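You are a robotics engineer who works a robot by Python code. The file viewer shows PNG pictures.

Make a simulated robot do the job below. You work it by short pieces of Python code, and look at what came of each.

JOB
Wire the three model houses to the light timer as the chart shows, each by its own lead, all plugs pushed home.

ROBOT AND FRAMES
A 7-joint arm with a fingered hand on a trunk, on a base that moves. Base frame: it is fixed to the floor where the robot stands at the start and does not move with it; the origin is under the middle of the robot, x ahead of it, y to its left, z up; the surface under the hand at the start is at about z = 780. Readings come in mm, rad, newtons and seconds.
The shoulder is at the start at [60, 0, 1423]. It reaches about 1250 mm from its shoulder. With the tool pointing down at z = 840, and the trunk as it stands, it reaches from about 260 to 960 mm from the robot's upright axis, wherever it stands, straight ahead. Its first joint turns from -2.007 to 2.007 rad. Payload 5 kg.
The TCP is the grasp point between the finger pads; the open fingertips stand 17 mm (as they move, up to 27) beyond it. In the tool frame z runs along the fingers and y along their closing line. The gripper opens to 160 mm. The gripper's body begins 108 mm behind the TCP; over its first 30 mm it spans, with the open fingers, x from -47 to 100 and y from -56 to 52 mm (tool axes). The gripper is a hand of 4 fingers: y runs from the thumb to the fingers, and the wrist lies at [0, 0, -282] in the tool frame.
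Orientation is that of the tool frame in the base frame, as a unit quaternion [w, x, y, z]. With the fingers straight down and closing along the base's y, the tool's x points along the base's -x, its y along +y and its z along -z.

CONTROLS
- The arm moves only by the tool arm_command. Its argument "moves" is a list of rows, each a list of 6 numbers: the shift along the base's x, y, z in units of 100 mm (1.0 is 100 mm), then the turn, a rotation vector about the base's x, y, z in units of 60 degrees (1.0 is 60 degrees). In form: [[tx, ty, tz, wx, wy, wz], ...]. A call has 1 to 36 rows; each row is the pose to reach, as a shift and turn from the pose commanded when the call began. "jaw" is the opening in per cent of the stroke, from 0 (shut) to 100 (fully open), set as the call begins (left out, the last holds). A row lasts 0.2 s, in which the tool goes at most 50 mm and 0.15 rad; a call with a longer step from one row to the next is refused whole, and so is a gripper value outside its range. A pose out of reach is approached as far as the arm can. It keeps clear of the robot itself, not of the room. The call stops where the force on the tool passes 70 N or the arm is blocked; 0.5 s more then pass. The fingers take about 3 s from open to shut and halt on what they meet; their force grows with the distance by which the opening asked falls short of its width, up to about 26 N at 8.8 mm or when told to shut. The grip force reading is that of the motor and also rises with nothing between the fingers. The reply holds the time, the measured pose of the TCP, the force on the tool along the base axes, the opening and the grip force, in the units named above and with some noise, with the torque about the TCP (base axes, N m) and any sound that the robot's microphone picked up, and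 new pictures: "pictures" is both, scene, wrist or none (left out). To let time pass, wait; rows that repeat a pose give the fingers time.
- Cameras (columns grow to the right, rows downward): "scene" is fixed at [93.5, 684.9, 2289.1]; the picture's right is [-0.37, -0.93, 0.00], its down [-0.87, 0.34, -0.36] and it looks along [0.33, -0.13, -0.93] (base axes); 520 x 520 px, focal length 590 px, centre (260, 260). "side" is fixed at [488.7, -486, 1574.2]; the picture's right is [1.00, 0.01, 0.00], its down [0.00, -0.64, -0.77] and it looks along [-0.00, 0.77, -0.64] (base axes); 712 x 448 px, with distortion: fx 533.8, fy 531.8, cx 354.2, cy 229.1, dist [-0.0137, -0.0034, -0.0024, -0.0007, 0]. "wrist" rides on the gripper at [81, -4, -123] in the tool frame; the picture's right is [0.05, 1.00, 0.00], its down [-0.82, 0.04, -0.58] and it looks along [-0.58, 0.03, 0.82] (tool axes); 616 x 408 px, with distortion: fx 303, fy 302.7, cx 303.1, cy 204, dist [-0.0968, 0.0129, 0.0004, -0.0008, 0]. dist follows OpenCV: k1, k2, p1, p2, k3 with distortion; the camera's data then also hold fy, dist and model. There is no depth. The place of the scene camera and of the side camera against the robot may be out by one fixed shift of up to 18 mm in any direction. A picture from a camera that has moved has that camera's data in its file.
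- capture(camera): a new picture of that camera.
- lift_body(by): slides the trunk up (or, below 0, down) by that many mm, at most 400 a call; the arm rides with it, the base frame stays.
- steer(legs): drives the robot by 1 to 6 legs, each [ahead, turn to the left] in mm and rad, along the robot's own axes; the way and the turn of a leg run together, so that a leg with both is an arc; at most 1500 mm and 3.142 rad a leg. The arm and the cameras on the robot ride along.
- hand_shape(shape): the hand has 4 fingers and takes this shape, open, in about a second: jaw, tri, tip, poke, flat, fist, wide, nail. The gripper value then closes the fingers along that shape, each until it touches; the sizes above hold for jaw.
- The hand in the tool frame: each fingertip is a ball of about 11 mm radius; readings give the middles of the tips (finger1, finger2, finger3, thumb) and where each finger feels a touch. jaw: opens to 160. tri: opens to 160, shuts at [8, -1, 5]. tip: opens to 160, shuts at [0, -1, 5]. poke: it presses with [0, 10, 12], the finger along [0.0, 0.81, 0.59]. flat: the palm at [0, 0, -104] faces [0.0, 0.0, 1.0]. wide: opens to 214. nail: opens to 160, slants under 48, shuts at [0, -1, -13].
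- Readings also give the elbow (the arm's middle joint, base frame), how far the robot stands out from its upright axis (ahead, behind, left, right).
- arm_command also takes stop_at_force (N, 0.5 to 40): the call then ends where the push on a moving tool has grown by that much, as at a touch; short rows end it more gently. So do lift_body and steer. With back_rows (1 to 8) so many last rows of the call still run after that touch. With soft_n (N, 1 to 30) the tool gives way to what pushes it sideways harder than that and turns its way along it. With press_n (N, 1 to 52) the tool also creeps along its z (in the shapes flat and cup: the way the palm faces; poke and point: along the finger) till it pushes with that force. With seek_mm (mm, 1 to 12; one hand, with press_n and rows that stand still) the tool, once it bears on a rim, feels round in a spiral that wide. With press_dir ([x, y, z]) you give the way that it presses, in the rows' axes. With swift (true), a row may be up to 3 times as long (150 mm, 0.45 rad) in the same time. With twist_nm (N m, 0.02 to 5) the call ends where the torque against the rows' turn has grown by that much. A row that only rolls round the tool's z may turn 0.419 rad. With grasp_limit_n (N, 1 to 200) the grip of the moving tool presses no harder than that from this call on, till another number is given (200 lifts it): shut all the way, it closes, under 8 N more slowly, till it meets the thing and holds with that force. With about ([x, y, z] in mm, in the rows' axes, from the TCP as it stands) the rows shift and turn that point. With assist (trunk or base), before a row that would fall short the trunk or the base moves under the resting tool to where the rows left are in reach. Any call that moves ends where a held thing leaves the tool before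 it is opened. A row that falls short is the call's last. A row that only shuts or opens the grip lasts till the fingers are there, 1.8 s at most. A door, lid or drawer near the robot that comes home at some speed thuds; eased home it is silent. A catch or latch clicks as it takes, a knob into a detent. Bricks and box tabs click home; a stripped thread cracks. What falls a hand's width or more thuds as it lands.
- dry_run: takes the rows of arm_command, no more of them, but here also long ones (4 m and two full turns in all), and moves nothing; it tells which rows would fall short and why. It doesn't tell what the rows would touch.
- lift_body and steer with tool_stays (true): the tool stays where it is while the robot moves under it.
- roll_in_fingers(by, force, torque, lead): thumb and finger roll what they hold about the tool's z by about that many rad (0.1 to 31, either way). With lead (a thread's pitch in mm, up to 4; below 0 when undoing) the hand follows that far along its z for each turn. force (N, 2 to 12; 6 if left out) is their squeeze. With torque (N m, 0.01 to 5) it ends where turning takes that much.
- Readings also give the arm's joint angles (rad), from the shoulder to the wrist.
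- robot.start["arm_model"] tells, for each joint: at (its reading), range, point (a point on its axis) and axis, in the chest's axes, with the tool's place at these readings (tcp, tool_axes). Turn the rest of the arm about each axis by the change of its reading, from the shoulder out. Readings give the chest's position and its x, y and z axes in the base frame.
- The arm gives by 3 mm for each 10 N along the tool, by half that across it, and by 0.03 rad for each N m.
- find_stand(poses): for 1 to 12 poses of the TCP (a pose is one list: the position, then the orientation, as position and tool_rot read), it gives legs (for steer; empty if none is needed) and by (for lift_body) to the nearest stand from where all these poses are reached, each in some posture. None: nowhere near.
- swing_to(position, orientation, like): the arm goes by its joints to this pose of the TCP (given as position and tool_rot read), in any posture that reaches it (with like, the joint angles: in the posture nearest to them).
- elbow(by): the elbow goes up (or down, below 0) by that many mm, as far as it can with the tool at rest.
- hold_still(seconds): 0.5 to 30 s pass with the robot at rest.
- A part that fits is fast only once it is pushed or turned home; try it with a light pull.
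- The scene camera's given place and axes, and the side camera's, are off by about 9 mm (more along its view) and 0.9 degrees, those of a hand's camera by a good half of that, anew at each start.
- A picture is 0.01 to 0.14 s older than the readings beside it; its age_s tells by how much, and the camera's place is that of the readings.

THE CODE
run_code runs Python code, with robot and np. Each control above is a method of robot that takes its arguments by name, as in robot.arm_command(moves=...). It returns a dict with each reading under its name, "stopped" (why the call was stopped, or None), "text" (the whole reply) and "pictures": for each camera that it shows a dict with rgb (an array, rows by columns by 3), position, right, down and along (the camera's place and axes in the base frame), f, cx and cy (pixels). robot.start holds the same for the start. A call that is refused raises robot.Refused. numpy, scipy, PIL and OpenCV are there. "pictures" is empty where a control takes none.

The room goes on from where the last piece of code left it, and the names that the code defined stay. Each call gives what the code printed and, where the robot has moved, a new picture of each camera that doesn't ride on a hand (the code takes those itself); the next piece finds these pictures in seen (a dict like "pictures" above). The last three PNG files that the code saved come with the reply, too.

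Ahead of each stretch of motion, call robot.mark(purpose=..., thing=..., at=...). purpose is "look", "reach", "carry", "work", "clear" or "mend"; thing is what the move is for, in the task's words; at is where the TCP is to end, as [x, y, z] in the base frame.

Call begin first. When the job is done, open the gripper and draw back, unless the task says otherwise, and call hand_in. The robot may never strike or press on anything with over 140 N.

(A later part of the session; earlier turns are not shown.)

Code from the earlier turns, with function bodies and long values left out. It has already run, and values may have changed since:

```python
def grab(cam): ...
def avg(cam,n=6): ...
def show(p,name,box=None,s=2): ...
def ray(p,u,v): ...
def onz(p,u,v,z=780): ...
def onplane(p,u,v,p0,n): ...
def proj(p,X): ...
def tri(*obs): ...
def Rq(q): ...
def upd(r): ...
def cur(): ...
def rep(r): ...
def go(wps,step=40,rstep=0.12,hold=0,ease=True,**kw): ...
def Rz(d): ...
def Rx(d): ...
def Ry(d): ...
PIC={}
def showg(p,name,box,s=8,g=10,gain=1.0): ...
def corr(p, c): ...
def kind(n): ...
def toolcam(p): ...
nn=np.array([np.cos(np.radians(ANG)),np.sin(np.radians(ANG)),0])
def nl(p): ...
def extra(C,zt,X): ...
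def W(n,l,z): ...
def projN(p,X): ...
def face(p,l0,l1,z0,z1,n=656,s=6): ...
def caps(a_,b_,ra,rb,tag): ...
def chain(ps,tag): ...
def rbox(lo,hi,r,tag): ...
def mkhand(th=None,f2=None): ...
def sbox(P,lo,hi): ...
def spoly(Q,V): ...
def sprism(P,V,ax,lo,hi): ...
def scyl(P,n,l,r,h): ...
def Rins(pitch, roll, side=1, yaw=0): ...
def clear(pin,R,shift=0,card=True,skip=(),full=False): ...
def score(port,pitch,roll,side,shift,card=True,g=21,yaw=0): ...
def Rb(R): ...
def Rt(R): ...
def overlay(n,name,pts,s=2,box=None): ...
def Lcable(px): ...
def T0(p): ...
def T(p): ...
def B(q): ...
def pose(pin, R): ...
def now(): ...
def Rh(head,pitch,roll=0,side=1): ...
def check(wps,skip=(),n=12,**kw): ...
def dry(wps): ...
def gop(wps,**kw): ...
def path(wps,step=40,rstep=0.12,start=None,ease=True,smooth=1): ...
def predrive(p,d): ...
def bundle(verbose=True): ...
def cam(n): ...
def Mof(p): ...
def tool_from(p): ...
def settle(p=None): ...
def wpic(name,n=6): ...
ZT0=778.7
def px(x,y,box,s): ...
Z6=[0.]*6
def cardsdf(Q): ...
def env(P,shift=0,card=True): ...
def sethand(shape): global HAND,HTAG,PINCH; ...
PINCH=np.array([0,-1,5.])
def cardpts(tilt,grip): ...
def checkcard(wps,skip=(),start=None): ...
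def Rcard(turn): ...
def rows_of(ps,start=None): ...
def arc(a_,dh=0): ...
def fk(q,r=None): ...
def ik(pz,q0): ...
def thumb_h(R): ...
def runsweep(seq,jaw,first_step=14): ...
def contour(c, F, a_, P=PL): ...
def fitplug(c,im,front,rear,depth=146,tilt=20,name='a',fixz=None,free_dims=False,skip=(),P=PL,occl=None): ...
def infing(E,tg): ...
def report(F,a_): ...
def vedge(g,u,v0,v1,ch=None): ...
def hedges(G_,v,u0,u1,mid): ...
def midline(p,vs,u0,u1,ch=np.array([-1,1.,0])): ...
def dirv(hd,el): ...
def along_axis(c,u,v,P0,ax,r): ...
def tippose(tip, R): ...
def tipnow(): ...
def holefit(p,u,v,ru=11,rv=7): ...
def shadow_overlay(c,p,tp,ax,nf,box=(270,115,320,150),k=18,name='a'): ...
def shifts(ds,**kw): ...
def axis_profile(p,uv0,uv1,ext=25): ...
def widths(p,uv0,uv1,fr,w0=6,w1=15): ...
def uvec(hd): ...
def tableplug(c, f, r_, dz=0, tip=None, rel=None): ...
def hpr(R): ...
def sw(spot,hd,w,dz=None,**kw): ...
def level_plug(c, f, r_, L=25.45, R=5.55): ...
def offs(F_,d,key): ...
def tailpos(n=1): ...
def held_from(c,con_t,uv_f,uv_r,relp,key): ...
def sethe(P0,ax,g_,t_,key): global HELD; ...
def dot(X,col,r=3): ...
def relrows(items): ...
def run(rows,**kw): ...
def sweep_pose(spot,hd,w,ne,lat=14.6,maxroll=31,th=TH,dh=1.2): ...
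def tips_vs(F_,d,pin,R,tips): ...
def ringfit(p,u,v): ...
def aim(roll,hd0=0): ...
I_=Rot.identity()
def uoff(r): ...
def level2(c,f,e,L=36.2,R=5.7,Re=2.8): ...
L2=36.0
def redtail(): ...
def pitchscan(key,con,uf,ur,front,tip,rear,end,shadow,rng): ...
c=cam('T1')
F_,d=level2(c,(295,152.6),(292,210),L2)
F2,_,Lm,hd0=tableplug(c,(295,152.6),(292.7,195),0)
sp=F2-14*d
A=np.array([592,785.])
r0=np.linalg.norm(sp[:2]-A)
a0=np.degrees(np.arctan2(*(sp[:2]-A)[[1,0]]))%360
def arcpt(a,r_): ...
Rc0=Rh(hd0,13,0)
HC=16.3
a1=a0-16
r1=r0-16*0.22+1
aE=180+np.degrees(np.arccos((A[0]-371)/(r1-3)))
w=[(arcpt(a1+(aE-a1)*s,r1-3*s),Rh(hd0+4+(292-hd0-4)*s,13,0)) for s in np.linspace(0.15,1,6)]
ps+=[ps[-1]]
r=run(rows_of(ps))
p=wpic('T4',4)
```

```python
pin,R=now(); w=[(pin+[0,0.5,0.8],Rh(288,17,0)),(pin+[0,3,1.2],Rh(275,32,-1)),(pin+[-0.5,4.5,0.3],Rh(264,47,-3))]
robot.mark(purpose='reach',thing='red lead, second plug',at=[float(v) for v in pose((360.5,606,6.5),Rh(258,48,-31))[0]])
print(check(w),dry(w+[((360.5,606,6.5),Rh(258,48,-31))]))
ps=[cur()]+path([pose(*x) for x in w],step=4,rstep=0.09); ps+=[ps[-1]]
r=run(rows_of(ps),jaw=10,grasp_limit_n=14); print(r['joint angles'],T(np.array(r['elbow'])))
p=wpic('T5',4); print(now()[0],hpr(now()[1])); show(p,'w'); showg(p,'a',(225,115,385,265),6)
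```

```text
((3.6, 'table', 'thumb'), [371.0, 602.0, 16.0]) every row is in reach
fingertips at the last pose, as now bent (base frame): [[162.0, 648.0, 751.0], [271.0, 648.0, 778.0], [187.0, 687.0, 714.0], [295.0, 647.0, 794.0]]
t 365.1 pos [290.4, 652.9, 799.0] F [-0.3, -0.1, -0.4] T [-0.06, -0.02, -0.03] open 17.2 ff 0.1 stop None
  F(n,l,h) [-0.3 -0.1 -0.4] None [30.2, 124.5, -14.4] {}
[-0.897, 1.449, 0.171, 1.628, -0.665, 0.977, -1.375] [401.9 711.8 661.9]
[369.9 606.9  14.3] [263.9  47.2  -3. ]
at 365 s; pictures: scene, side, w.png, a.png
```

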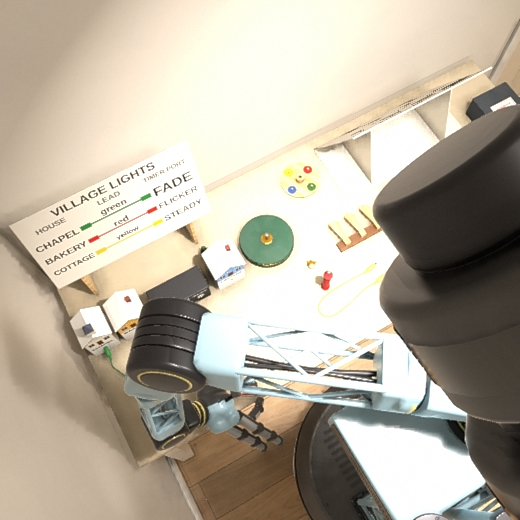

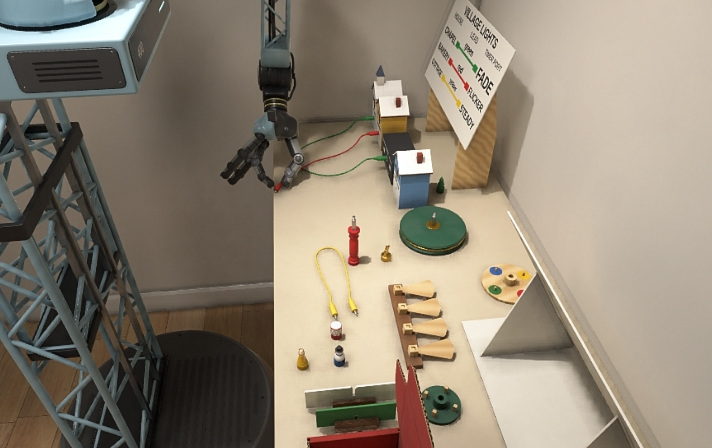

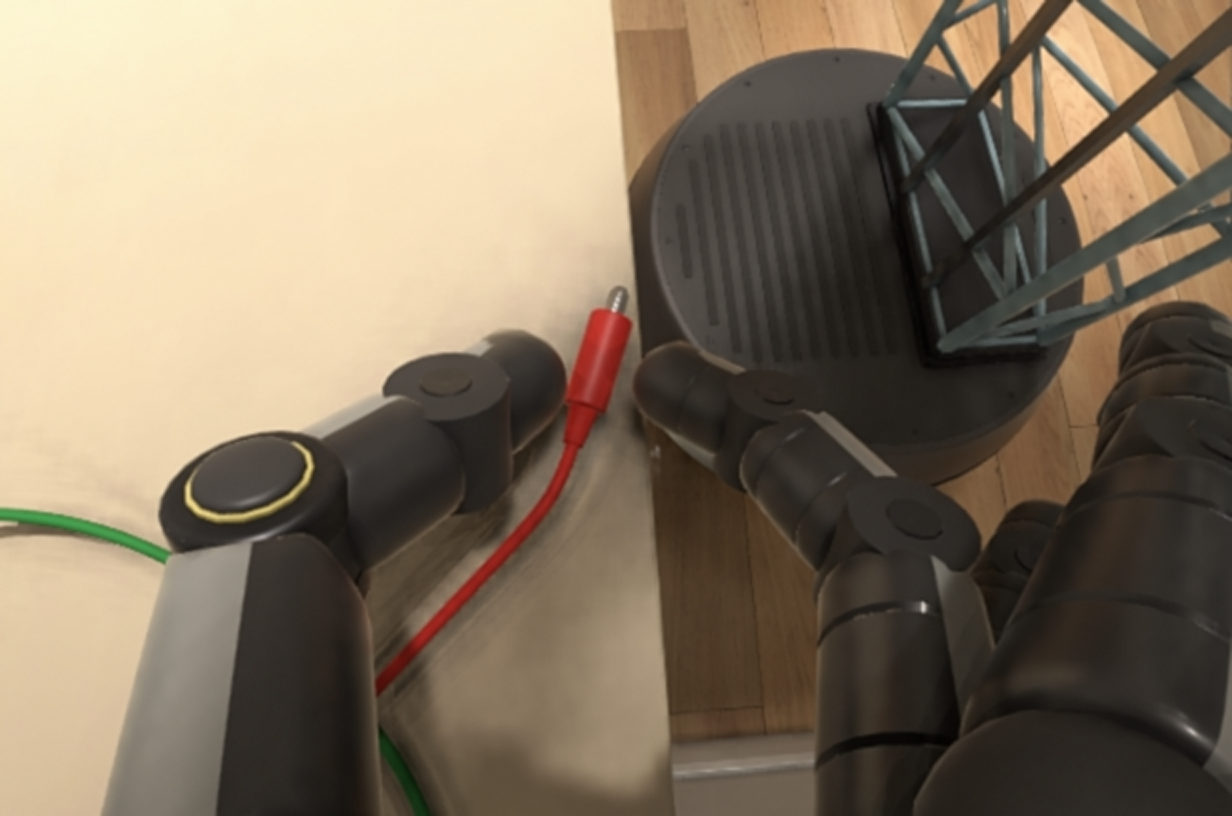

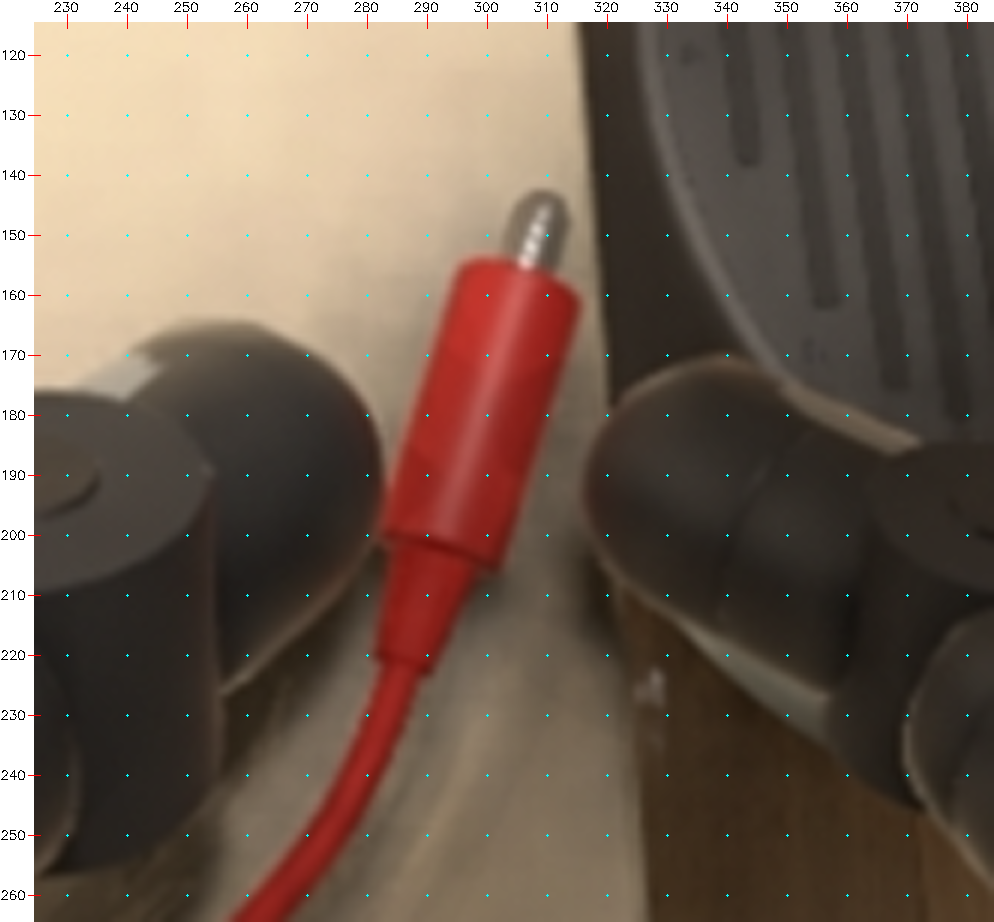

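```python
c=cam('T5'); F_,d=level2(c,(305.7,155.2),(286,221.3),L2); offs(F_,d,'T5'); F2,_,Lm,hd0=tableplug(c,(305.7,155.2),(292.7,201.6),0); print(F2,Lm,hd0)
ed=[T(onz(c,*uv,ZT0)) for uv in[(315.3,120),(320,172),(325,245)]]; print(ed); NE=ed[1][0]; DZ=0.3
sp0=F2-20.5*d; mv=np.array([np.cos(np.radians(138)),np.sin(np.radians(138)),0]); L=(sp0[0]-(NE+5.5))/-mv[0]; print(sp0,L)
seq=[sweep_pose(sp0+s*mv,hd,16,NE,lat=14.4,th=48,dh=1.6) for s,hd in zip(np.linspace(1,L,4),[258,254,251,250])]
for s in seq: print(s[0],s[2],clear(s[0],s[1]))
w=[(s[0]+[0,0,DZ],s[1]) for s in seq]; last=w[-1][0]; fin=np.array([NE+0.8,last[1]+(last[0]-NE-0.8)*1.0,6.3]); print(fin)
w.append((fin,Rh(249,48,-31)))
ps=path([pose(*x) for x in w],step=3,rstep=0.07,ease=False); ps+=[ps[-1]]
r=run(rows_of(ps),stop_at_force=10)
p=wpic('T6',4); print(now()[0],hpr(now()[1])); showg(p,'a',(225,105,385,265),6)
```

```text
T5 front [366.1 585.3   1.6] hd 250.4 g 21.6 up -12.9 y -2.9 off(table) [  3.4  -1.2 -12.8]
[366.2 586.8   5.6] 25.12 251.3
[array([358.4, 561.7,   0. ]), array([358.3, 592.9,   0. ]), array([358.9, 632.3,   0. ])]
[373.1 606.2   5.6] 12.458873229041128
[367.2 607.   11.7] 11.0 (1.2, 'table', 'f2')
[364.7 609.8  10.2] 14.5 (1.4, 'table', 'f2')
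[362.6 612.4   7.2] 21.0 (0.7, 'table', 'thumb')
[361.2 614.5   4. ] 30.5 (0.0, 'table', 'thumb')
[359.1 616.6   6.3]
t 367.6 pos [277.9, 662.0, 789.4] F [-0.1, 0.1, -0.2] T [0.02, 0.01, 0.03] open 17.1 ff 0.0 stop None
  F(n,l,h) [-0.1  0.1 -0.2] None [30.2, 124.5, -14.4] {}
[359.9 616.7   7.8] [249.2  47.8 -30.8]
at 368 s; pictures: scene, side, a.png
```

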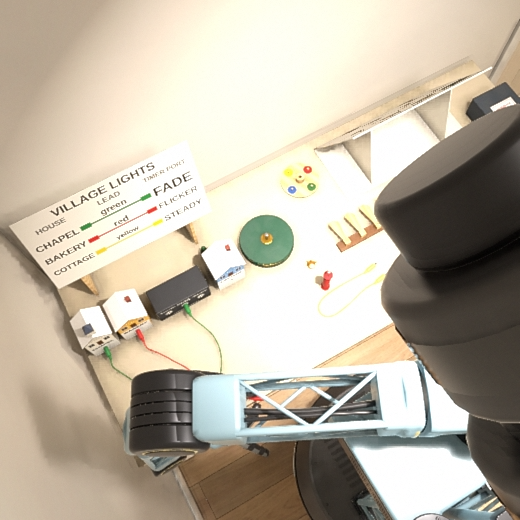

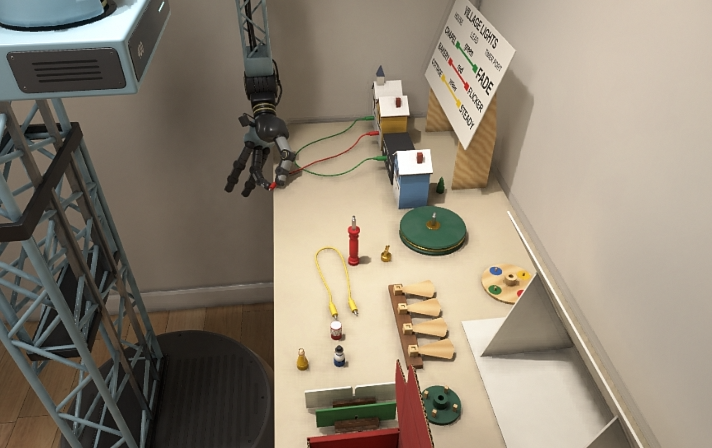

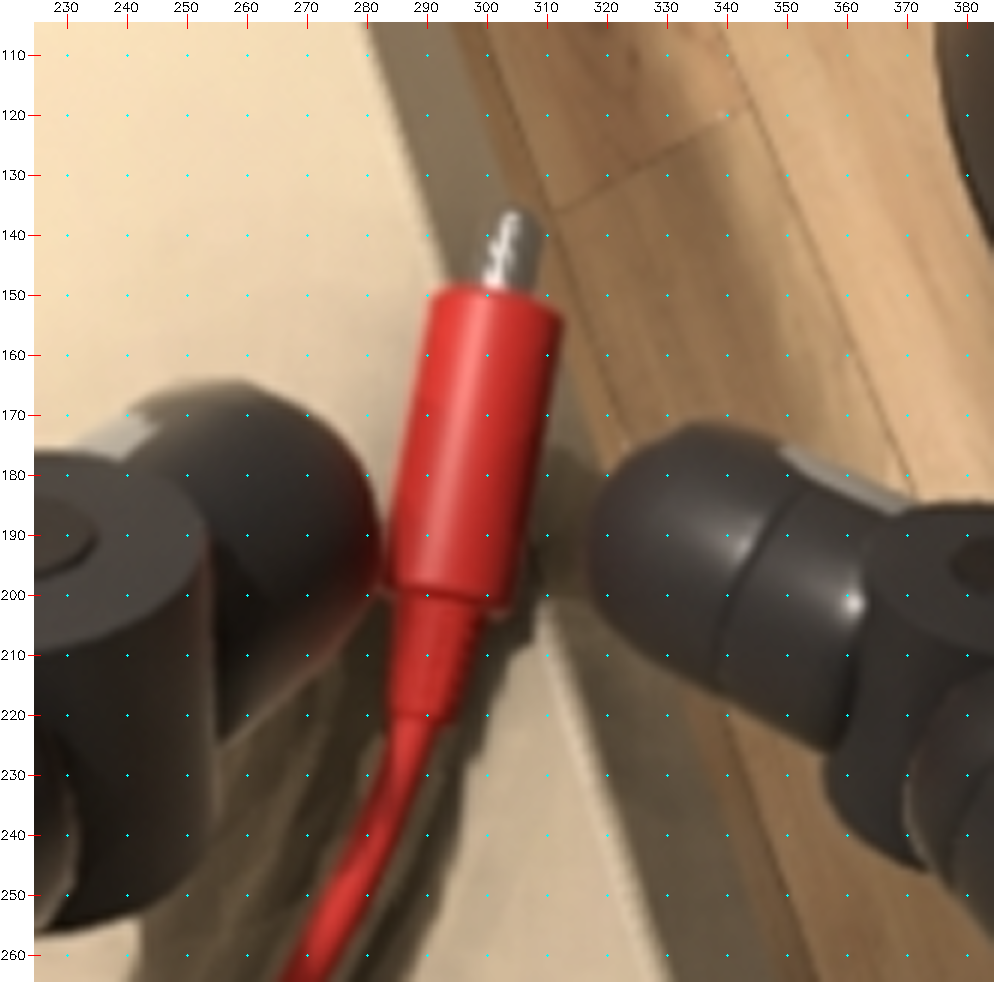

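```python
c=cam('T6'); F_,d=level2(c,(302.4,148.3),(289,220.3),L2); g_,o=offs(F_,d,'T6'); ed=[T(onz(c,*uv,ZT0)) for uv in[(280,110),(292,143),(326,250)]]; print(ed,tableplug(c,(302.4,148.3),(293,198.7),0))
pin,R=now(); Rn=Rh(245,48,-31)
for dn in(0,-1):
    P=pin+[dn,0,-1.5]; print([ (P+Rn.apply(np.array(t)-PINCH)).round(1).tolist() for t in[(0,13,5.8),(-5.7,9.7,17.5),(0,-15.5,3.5),(-7.3,-17.6,17.7)]], clear(P,Rn,full=True)[:2])
```

```text
T6 front [353.3 595.6   5. ] hd 240.2 g 21.6 up -4.9 y -2.6 off(table) [ 4.2 -2.4 -2.8]
[array([359.6, 559.8,   0. ]), array([358.9, 584.3,   0. ]), array([359.2, 646.4,   0. ])] (array([353.3, 596.3,   5.6]), array([365.9, 618.3,   5.6]), np.float64(25.37), np.float64(240.2))
[[349.1, 621.3, -1.2], [355.2, 613.0, -9.9], [371.2, 612.8, 14.8], [377.4, 603.7, 3.1]] [(2.2, 'table', 'f2'), (53.7, 'wall', 'wrist')]
[[348.1, 621.3, -1.2], [354.2, 613.0, -9.9], [370.2, 612.8, 14.8], [376.4, 603.7, 3.1]] [(2.5, 'table', 'thumb'), (53.7, 'wall', 'wrist')]
at 368 s; pictures: none, as the robot has not moved
```

```python
tgt=pin+[-1.7,0.8,-2.0]+1.2*d
r=gop([(tgt,Rh(244,48,-31))],step=1.2,rstep=0.03,hold=1,ease=False,stop_at_force=8); print(r.get('touch'))
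p=wpic('T7',3); showg(p,'b',(225,105,385,265),6)
if not r['stopped']:
    r=run([Z6]*3,jaw=0,grasp_limit_n=12); print(r['fingertips'],uoff(r)); p=wpic('T8',4); print(now()[0]); showg(p,'a',(225,105,385,265),6)
```

```text
t 369.1 pos [276.1, 662.3, 788.4] F [0.5, -0.1, 0.3] T [0.01, -0.06, 0.01] open 16.4 ff 0.0 stop None
  pinch [358.6 617.2   7.2]
None
t 370.9 pos [276.1, 662.5, 788.2] F [0.1, -0.7, 0.3] T [-0.01, -0.03, 0.01] open 10.6 ff 12.2 stop None
  F(n,l,h) [0.1 0.1 0. ] [None, [0.5, 5.6, 5.5], None, [0.3, -6.5, 2.8]] [30.0, 99.8, 1.8] {}
[[30.0, 99.8, 1.8], [0.8, 14.1, 4.4], [-30.7, 103.3, 1.2], [0.4, -16.0, 2.8]] -0.5
[358.8 616.5   6.5]
at 371 s; pictures: scene, side, b.png, a.png
```

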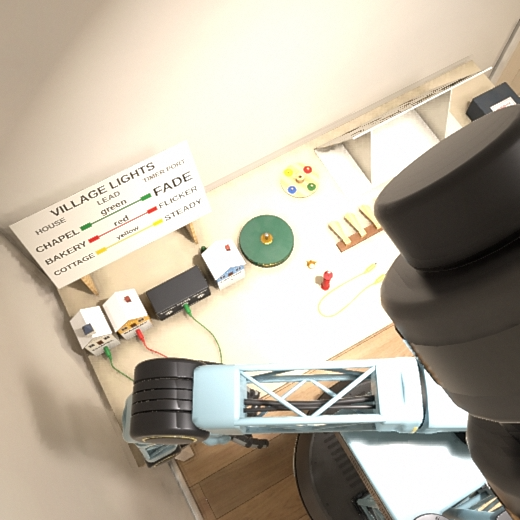

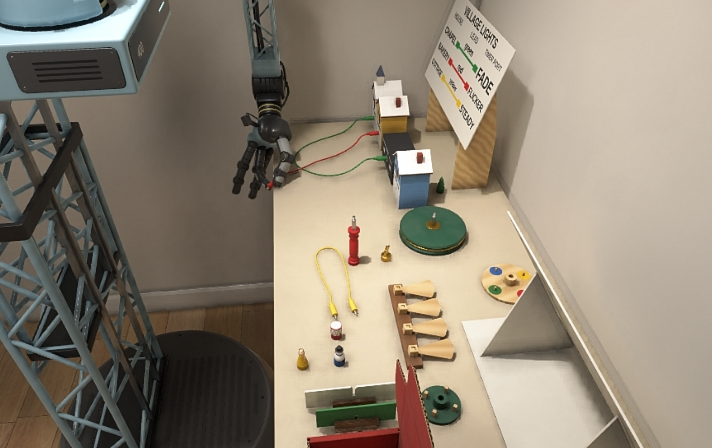

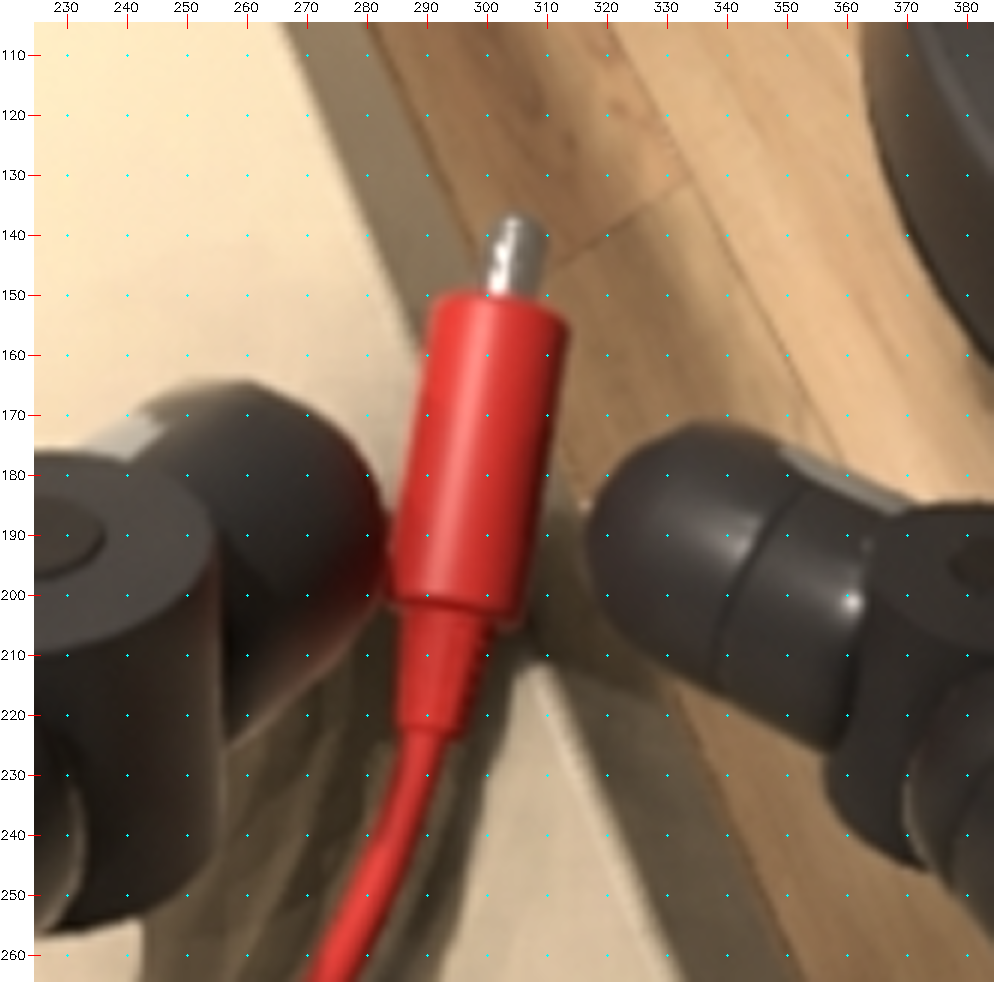

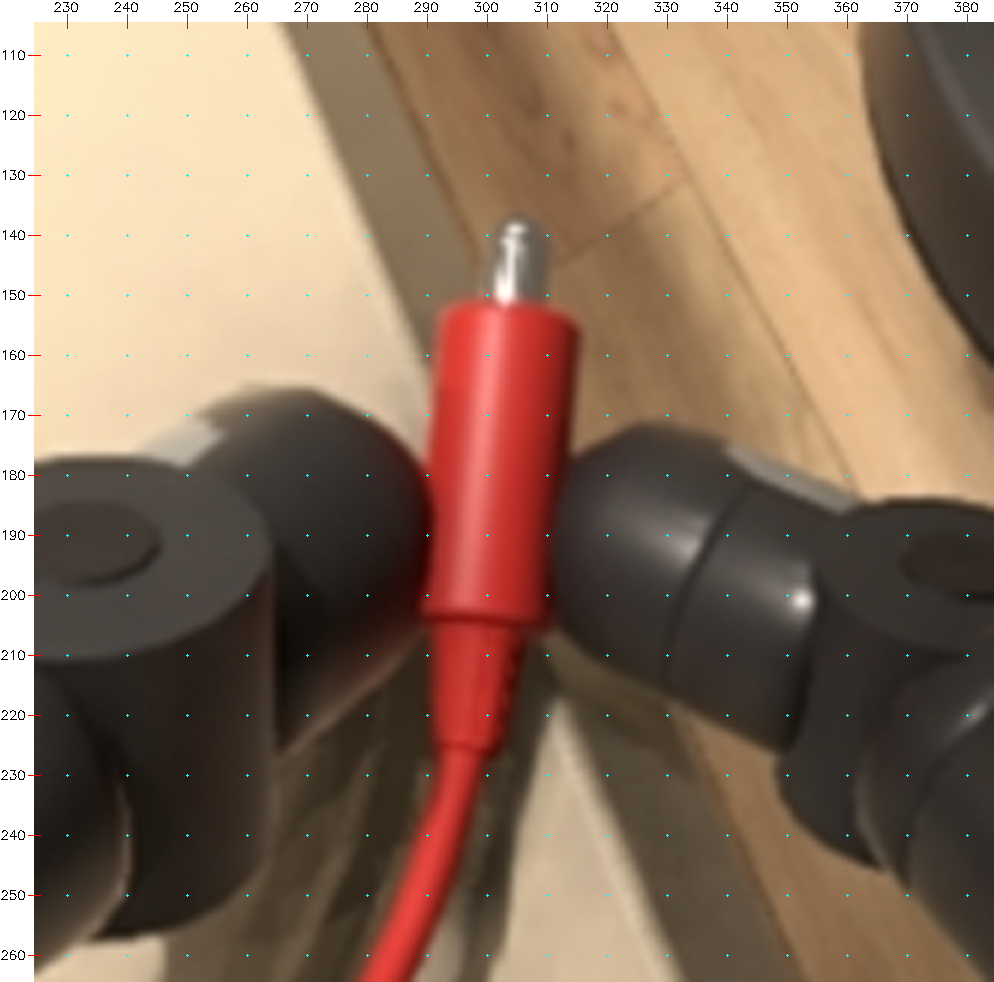

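```python
p_,R_=now()
wK=[(p_+[-1.5,4,22],Rh(246,48,-27)),((400,650,75),Rh(272,48,-10)),((480,685,90),Rh(326,47,8)),((570,700,60),Rh(360,46,19)),((606,701.6,39),Rh(360,46,20))]
print(check(wK[1:],start=pose(*wK[0])),[round(float(np.linalg.norm(np.array(w[0])-w[1].apply([0.68,0,0.73])*17-[623,793.5,33]))) for w in [(p_,R_)]+wK]); t_=dry(wK); print(t_)
for ro in(16,20,24): print(ro,clear(np.array([641,705.2,33.5]),Rh(0,46,ro),card=False,full=True)[:4])
if 'every row' in t_:
    robot.mark(purpose='carry',thing='red lead, second plug to the FLICKER port',at=[float(v) for v in pose((628,701.6,33),Rh(0,46,20))[0]])
    ps=path([pose(*wK[0])],step=8,ease=False); ps+=path([pose(*w) for w in wK[1:]],step=22,rstep=0.1,start=ps[-1],smooth=2); ps+=[ps[-1]]; print(len(ps))
    r=run(rows_of(ps)); print(r['joint angles'],uoff(r),r['fingertips'])
    p=wpic('T9',12); print(now()[0],hpr(now()[1])); show(p,'w',s=2); showg(p,'a',(235,75,345,235),s=7,g=10,gain=1.3)
```

```text
((16.8, 'table', 'f2'), [360.0, 623.0, 32.0]) [305, 303, 260, 194, 120, 98]
every row is in reach
fingertips at the last pose, as now bent (base frame): [[541.0, 689.0, 875.0], [514.0, 759.0, 823.0], [502.0, 666.0, 837.0], [509.0, 787.0, 814.0]]
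16 [(6.2, 'timer', 'thumb'), (15.5, 'table', 'thumb'), (19.4, 'cot', 'f1'), (25.7, 'bak', 'thumb')]
20 [(6.2, 'timer', 'thumb'), (14.3, 'table', 'thumb'), (25.0, 'cot', 'f1'), (25.6, 'bak', 'thumb')]
24 [(6.2, 'timer', 'thumb'), (13.1, 'table', 'thumb'), (25.5, 'bak', 'thumb'), (32.1, 'cot', 'f1')]
29
t 377.1 pos [509.1, 772.5, 822.9] F [-0.2, -0.1, -1.0] T [0.03, -0.02, 0.01] open 10.6 ff 11.7 stop None
  F(n,l,h) [-0.2 -0.1 -1. ] [None, [1.2, 6.5, 5.4], None, [0.7, -4.9, 2.4]] [30.1, 95.2, 4.1] {}
[-1.089, 1.412, -0.122, 1.721, -1.74, 0.742, -2.033] 0.0 [[30.1, 95.2, 4.1], [0.8, 14.1, 4.4], [-30.7, 94.6, 3.3], [0.4, -16.0, 2.8]]
[605.3 699.9  38.8] [359.8  46.   20.5]
at 377 s; pictures: scene, side, w.png, a.png
```

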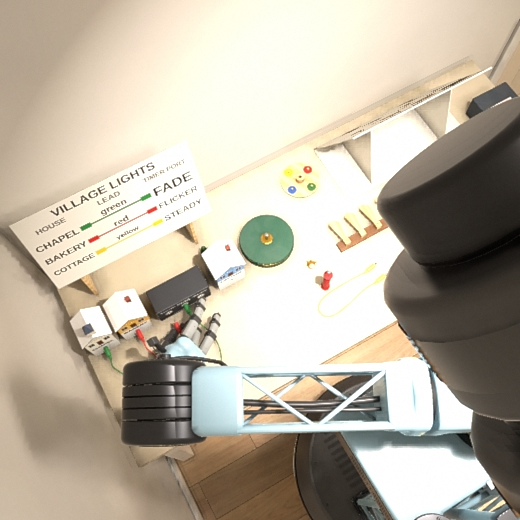

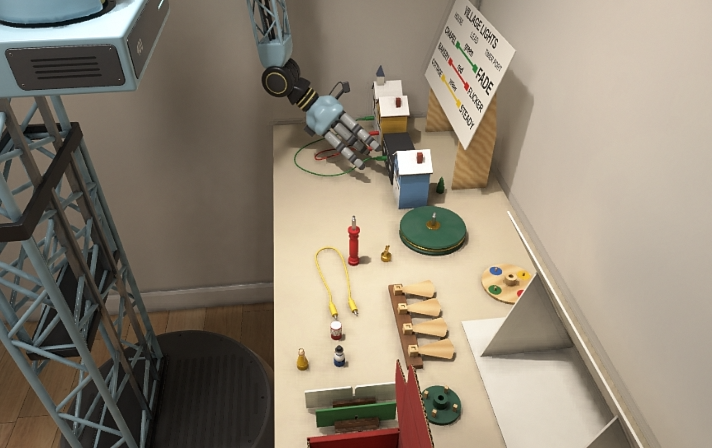

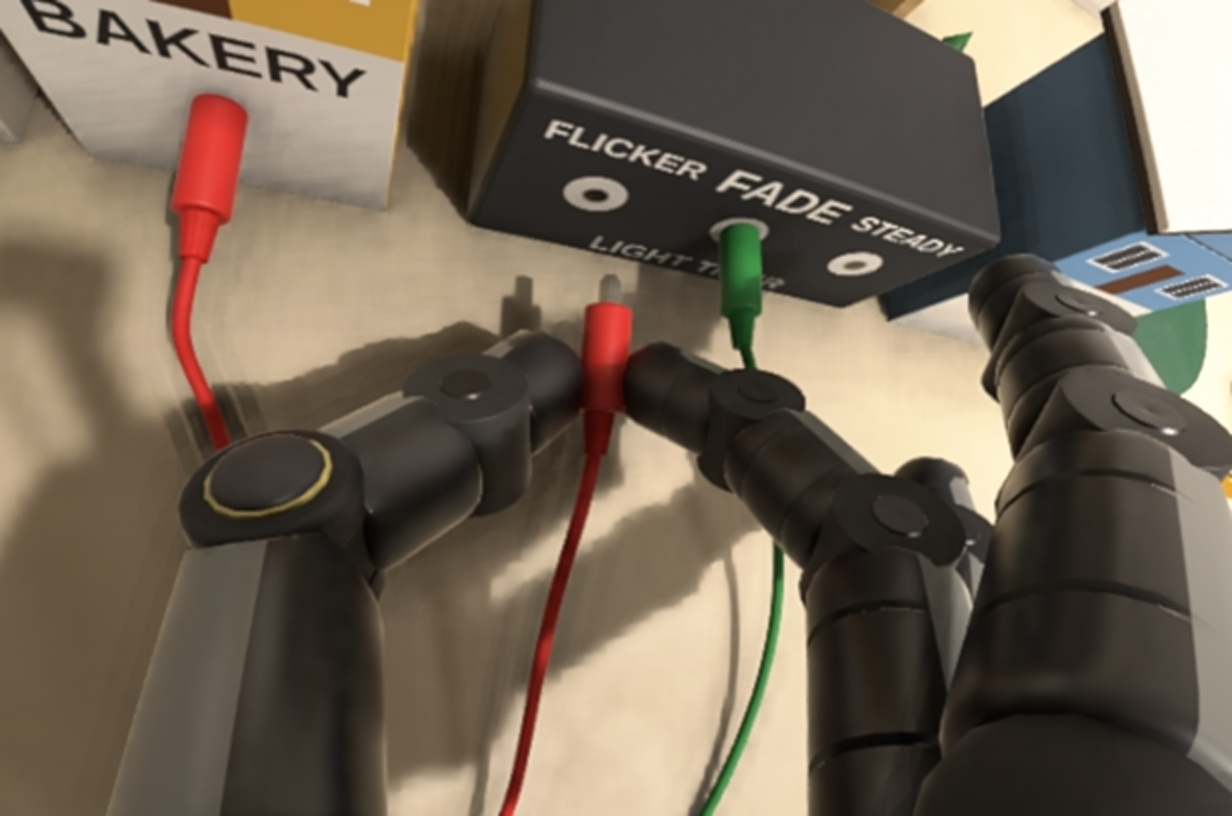

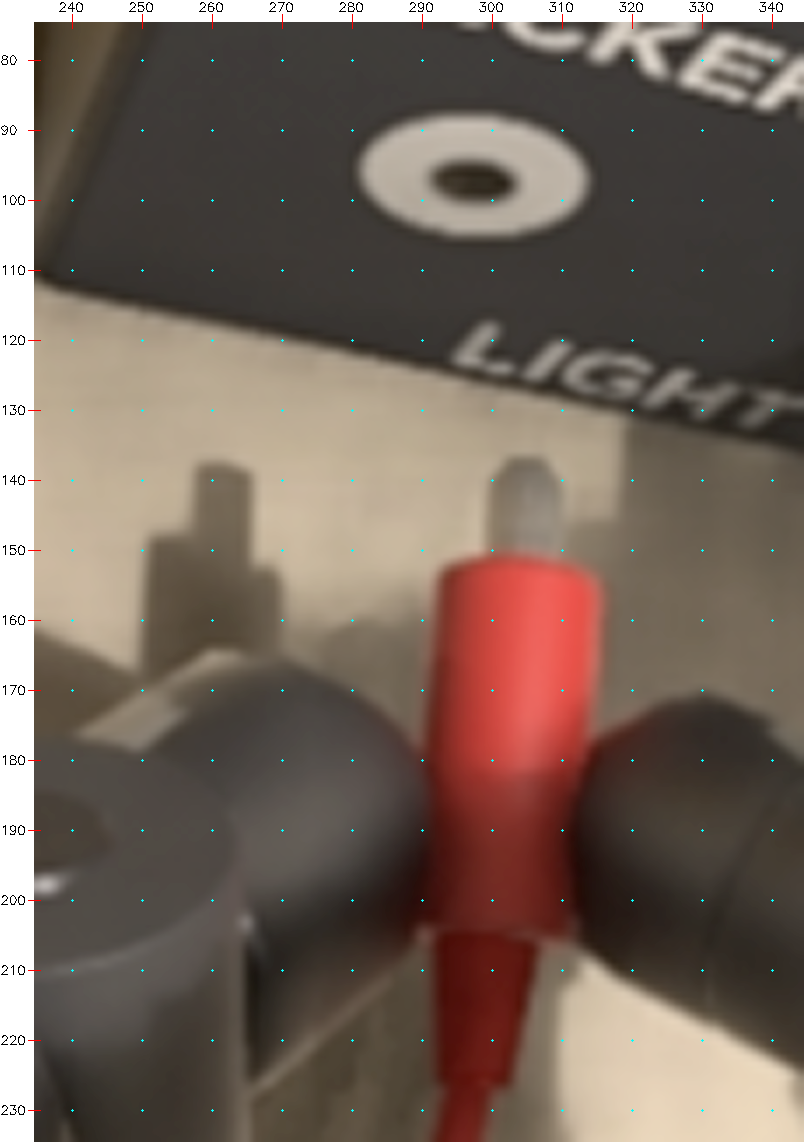

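```python
c=cam('T9'); p=PIC['T9']; g=p['rgb'].astype(float); h=ringfit(p,297.4,97.3); print(h)
E_=[T(onz(c,u,vedge(g,u,int(112.5+(u-237)*0.213)-4,int(112.5+(u-237)*0.213)+5),ZT0)) for u in list(range(243,292,8))+[400,410]]; print(np.round(E_,1)[:,0].tolist()); nf=np.median([e[0] for e in E_])
HOLE=T(onplane(c,*h[:2],B((nf,0,0)),nn)); print('hole',HOLE, T(onplane(c,*ringfit(p,427,132)[:2],B((nf,0,0)),nn)))
m=widths(p,(304.5,151),(300,204),np.linspace(.1,.4,4),8,14); print(m.round(2).tolist()); m2=widths(p,(300,204),(297.5,226),[.3,.6,.85],3,9); print(m2.round(2).tolist())
con=np.array([0.9,-0.5,4.0]); pitchscan('T9',con,m[1,:2],m2[1,:2],(304.4,150.7),(305,136.3),(299.8,204.0),(297.4,226.4),(261.8,137.6),(42,44,46,48,50))
```

```text
(np.float64(297.3228945974576), np.float64(97.36202330508475), np.float64(12.236859219914544), np.float64(6.18354128350974))
[659.2, 659.2, 659.2, 659.2, 659.2, 659.2, 659.2, 659.0, 659.0]
hole [659.2 701.   32.7] [659.2 607.9  32.3]
[[303.75, 156.27, 23.6], [303.55, 161.6, 23.7], [303.25, 166.91, 23.8], [302.2, 172.16, 23.2]]
[[298.8, 210.55, 14.7], [298.1, 217.15, 13.0], [297.68, 222.68, 11.6]]
42 hd -1.7 el 4.8 g 18.6 L 25.38 f-e 35.56 NL 8.3 tip [632.  699.3  42.6] light [0.335, 0.278] exp [np.float64(0.34), np.float64(0.303)] daz -2.1
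44 hd -2.4 el 2.9 g 18.6 L 25.62 f-e 35.71 NL 8.6 tip [632.3 698.9  41.8] light [0.334, 0.292] exp [np.float64(0.34), np.float64(0.303)] daz -0.6
46 hd -3.1 el 1.1 g 18.7 L 25.91 f-e 35.91 NL 8.9 tip [632.6 698.6  40.9] light [0.333, 0.307] exp [np.float64(0.34), np.float64(0.303)] daz 1.0
48 hd -3.8 el -0.8 g 18.7 L 26.23 f-e 36.15 NL 9.2 tip [633.  698.2  40. ] light [0.332, 0.323] exp [np.float64(0.34), np.float64(0.302)] daz 2.6
50 hd -4.5 el -2.7 g 18.8 L 26.59 f-e 36.45 NL 9.5 tip [633.3 697.8  39.1] light [0.331, 0.34] exp [np.float64(0.341), np.float64(0.302)] daz 4.3
at 377 s; pictures: none, as the robot has not moved
```

```python
P0,ax=held_from(c,con,m[1,:2],m2[1,:2],45.6,'T9'); sethe(P0,ax,18.7,27.6,'T9')
R5,x=aim(20); print(x); w=[tippose(HOLE+[-4.5,0,0],R5)]; print(w[0][0],check(w),clear(w[0][0]+[14,3,0],R5,card=False,full=True)[:3])
r=gop(w,step=4.5,rstep=0.03,hold=1,stop_at_force=3,grasp_limit_n=24); print(r['fingertips'],r['touch'],uoff(r))
p=wpic('T10',12); c=cam('T10'); print(tipnow(),hpr(now()[1])); showg(p,'a',(255,110,345,230),s=8,g=10,gain=1.2)
```

```text
{'con': array([ 0.9, -0.5,  4. ]), 'ax': array([0.7, 0.1, 0.7]), 'g': 18.7, 't': 27.6, 'tip': array([20.2,  1. , 23.7])}
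[ 3.3 44.5]
[627.3 701.   31.1] ((11.9, 'table', 'thumb'), [627.0, 701.0, 31.0]) [(6.6, 'timer', 'f2'), (11.9, 'table', 'thumb'), (23.2, 'cot', 'f1')]
t 378.9 pos [530.8, 776.0, 813.8] F [0.0, -0.5, -0.6] T [-0.02, 0.0, 0.01] open 9.7 ff 24.3 stop None
  pinch [628.8 702.1  31.3]
[[30.1, 95.2, 4.1], [0.8, 14.1, 4.4], [-30.7, 94.6, 3.3], [0.0, -15.1, 2.4]] [None, [1.8, 5.7, 4.3], None, [0.0, -4.6, 3.5]] 0.0
[655.1 701.   33.9] [ 3.2 44.6 20. ]
at 379 s; pictures: scene, side, a.png
```

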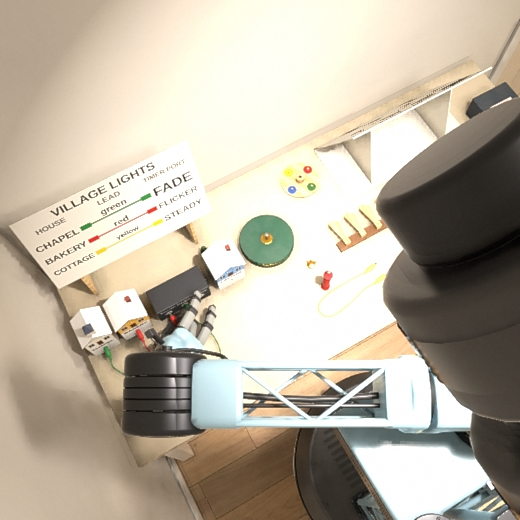

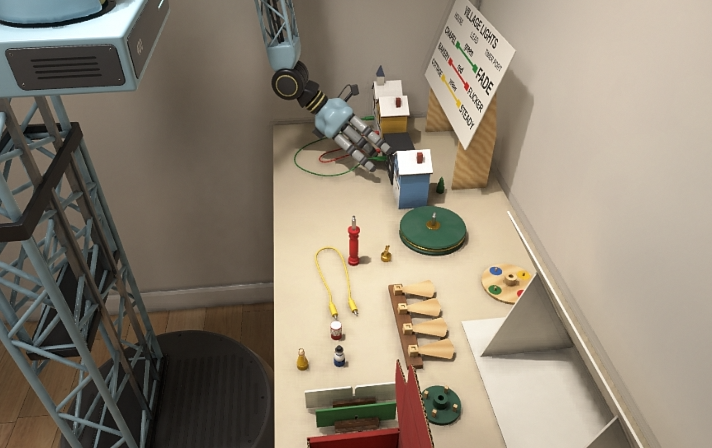

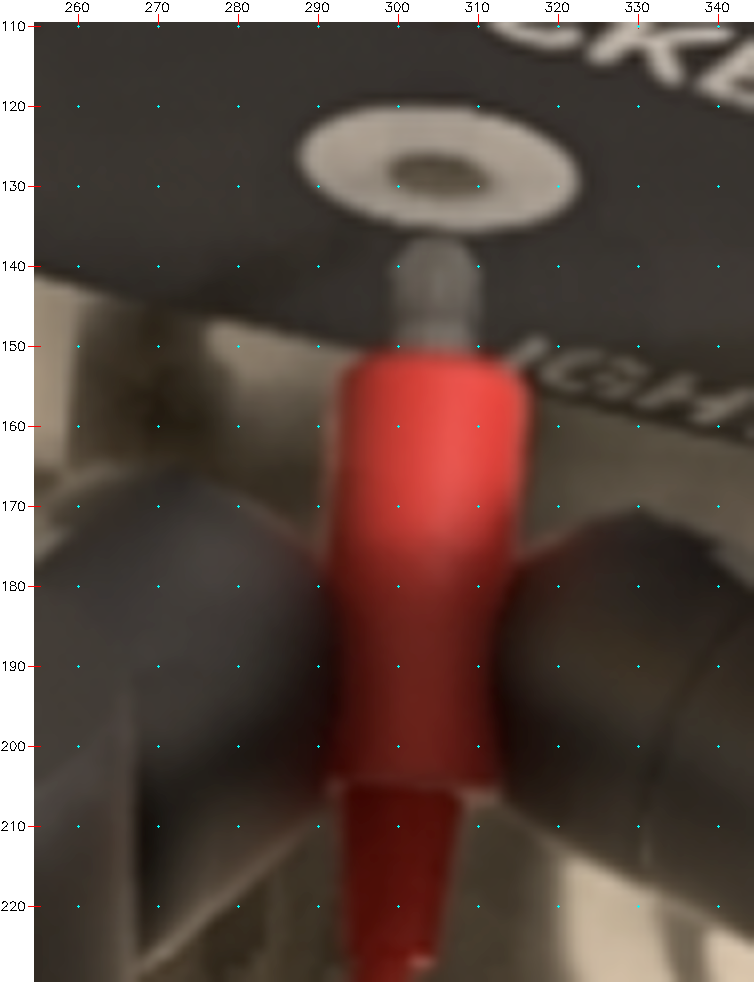

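```python
g=p['rgb'].astype(float); h=ringfit(p,305,128.6); print(h)
E_=[T(onz(c,u,vedge(g,u,int(141+(u-255)*0.245)-4,int(141+(u-255)*0.245)+5),ZT0)) for u in (246,250,254,258,280,285,320,330,340)]; print(np.round(E_,1)[:,0].tolist()); nf=np.median([e[0] for e in E_])
H_=T(onplane(c,*h[:2],B((nf,0,0)),nn)); d=H_-tipnow(); print('hole',H_,'tip',tipnow(),d,proj(c,B(tipnow())))
if abs(d[1])<2.5 and abs(d[2])<2.5:
    robot.mark(purpose="work",thing="push the red plug home in the FLICKER port",at=[float(x) for x in cur()[0]+14*nn])
    t0_=tipnow(); dl,dh=d[1],d[2]*0.8
    r=run(relrows([((0.8,dl,dh),I_)]+[((x,dl,dh),I_) for x in np.arange(2,d[0]+6,1.15)]),stop_at_force=3.5)
    p=wpic('T11',8); c=cam('T11'); print(tipnow()-t0_); showg(p,'a',(278,122,328,172),s=16,g=5,gain=1.3)
```

```text
(np.float64(305.03299244398124), np.float64(128.76915059927046), np.float64(13.280809228921687), np.float64(5.9014146274711425))
[660.7, 660.7, 660.7, 660.7, 660.6, 660.6, 661.7, 660.1, 662.1]
hole [660.7 701.3  32.1] tip [655.1 701.   33.9] [ 5.6  0.3 -1.8] [305.9 138. ]
t 380.8 pos [534.2, 776.6, 812.9] F [-0.9, -0.3, 0.1] T [0.03, -0.04, 0.05] open 9.7 ff 23.7 stop stopped in row 7: the force on the tool changed by as much as was asked; the commanded pose now lies on the row's line, as far along as the tool got
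  F(n,l,h) [-0.9 -0.2  0.1] [None, [1.0, 6.0, 4.5], None, [0.1, -5.3, 2.6]] [30.1, 95.2, 4.1] {}
[ 3.9 -0.4 -3.4]
at 381 s; pictures: scene, side, a.png
```

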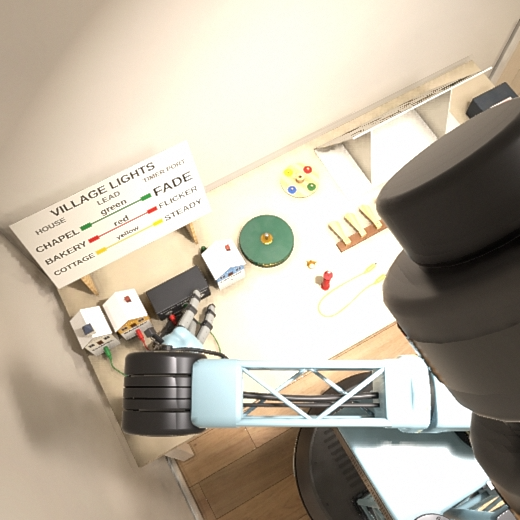

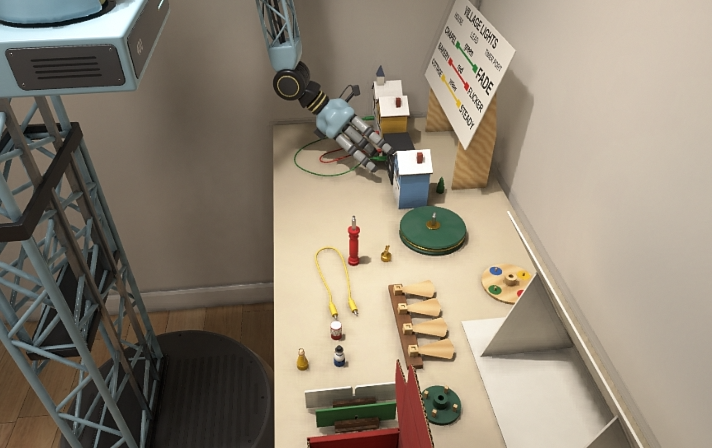

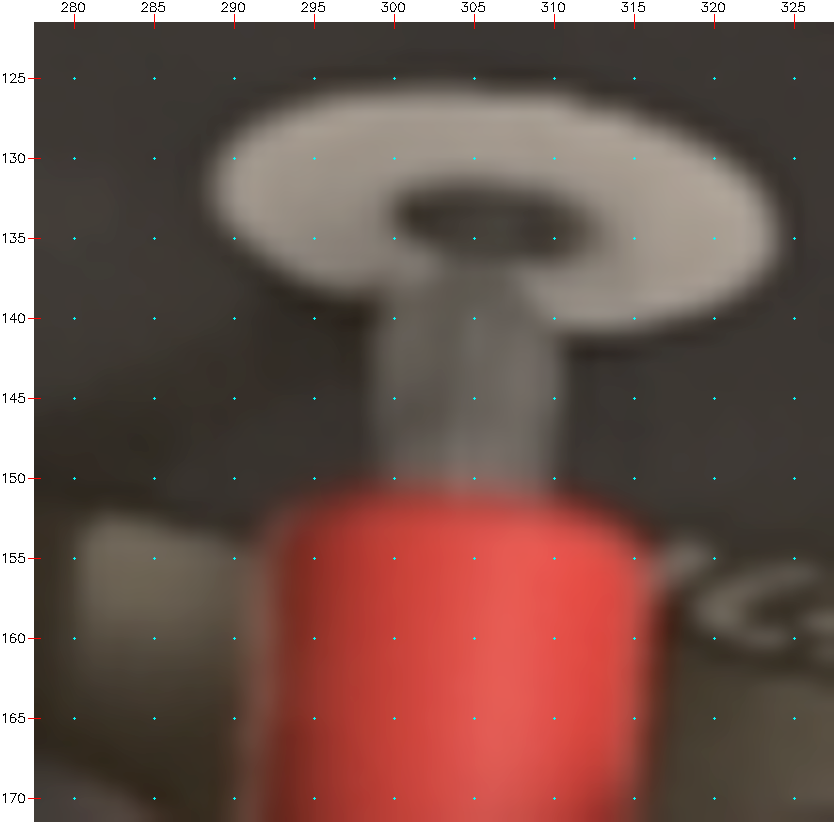

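```python
g=p['rgb'].astype(float)
E_=[T(onz(c,u,vedge(g,u,int(145.5+(u-255)*0.25)-5,int(145.5+(u-255)*0.25)+6),ZT0)) for u in (246,250,254,258,262,283,287)]; print(np.round(E_,1)[:,0].tolist()); nf=np.median([e[0] for e in E_])
H_=T(onplane(c,306,134.2,B((nf,0,0)),nn)); print('hole',H_,'tip',tipnow(),H_-tipnow(),proj(c,B(tipnow())),'tip if touching',T(onplane(c,305.2,137.4,B((nf,0,0)),nn)))
crop=np.clip((p['rgb'].astype(float)-25)*3.2,0,255).astype(np.uint8); showg(crop,'a',(255,118,335,178),s=11,g=5)
crop=np.clip((PIC['T10']['rgb'].astype(float)-25)*3.2,0,255).astype(np.uint8); showg(crop,'b',(255,118,335,178),s=11,g=5); show(p,'w')
```

```text
[660.5, 660.5, 660.4, 660.4, 660.7, 660.3, 660.5]
hole [660.5 701.3  31.8] tip [659.  700.7  30.5] [1.4 0.6 1.2] [305.9 138. ] tip if touching [660.5 700.1  27.9]
at 381 s; pictures: a.png, b.png, w.png
```

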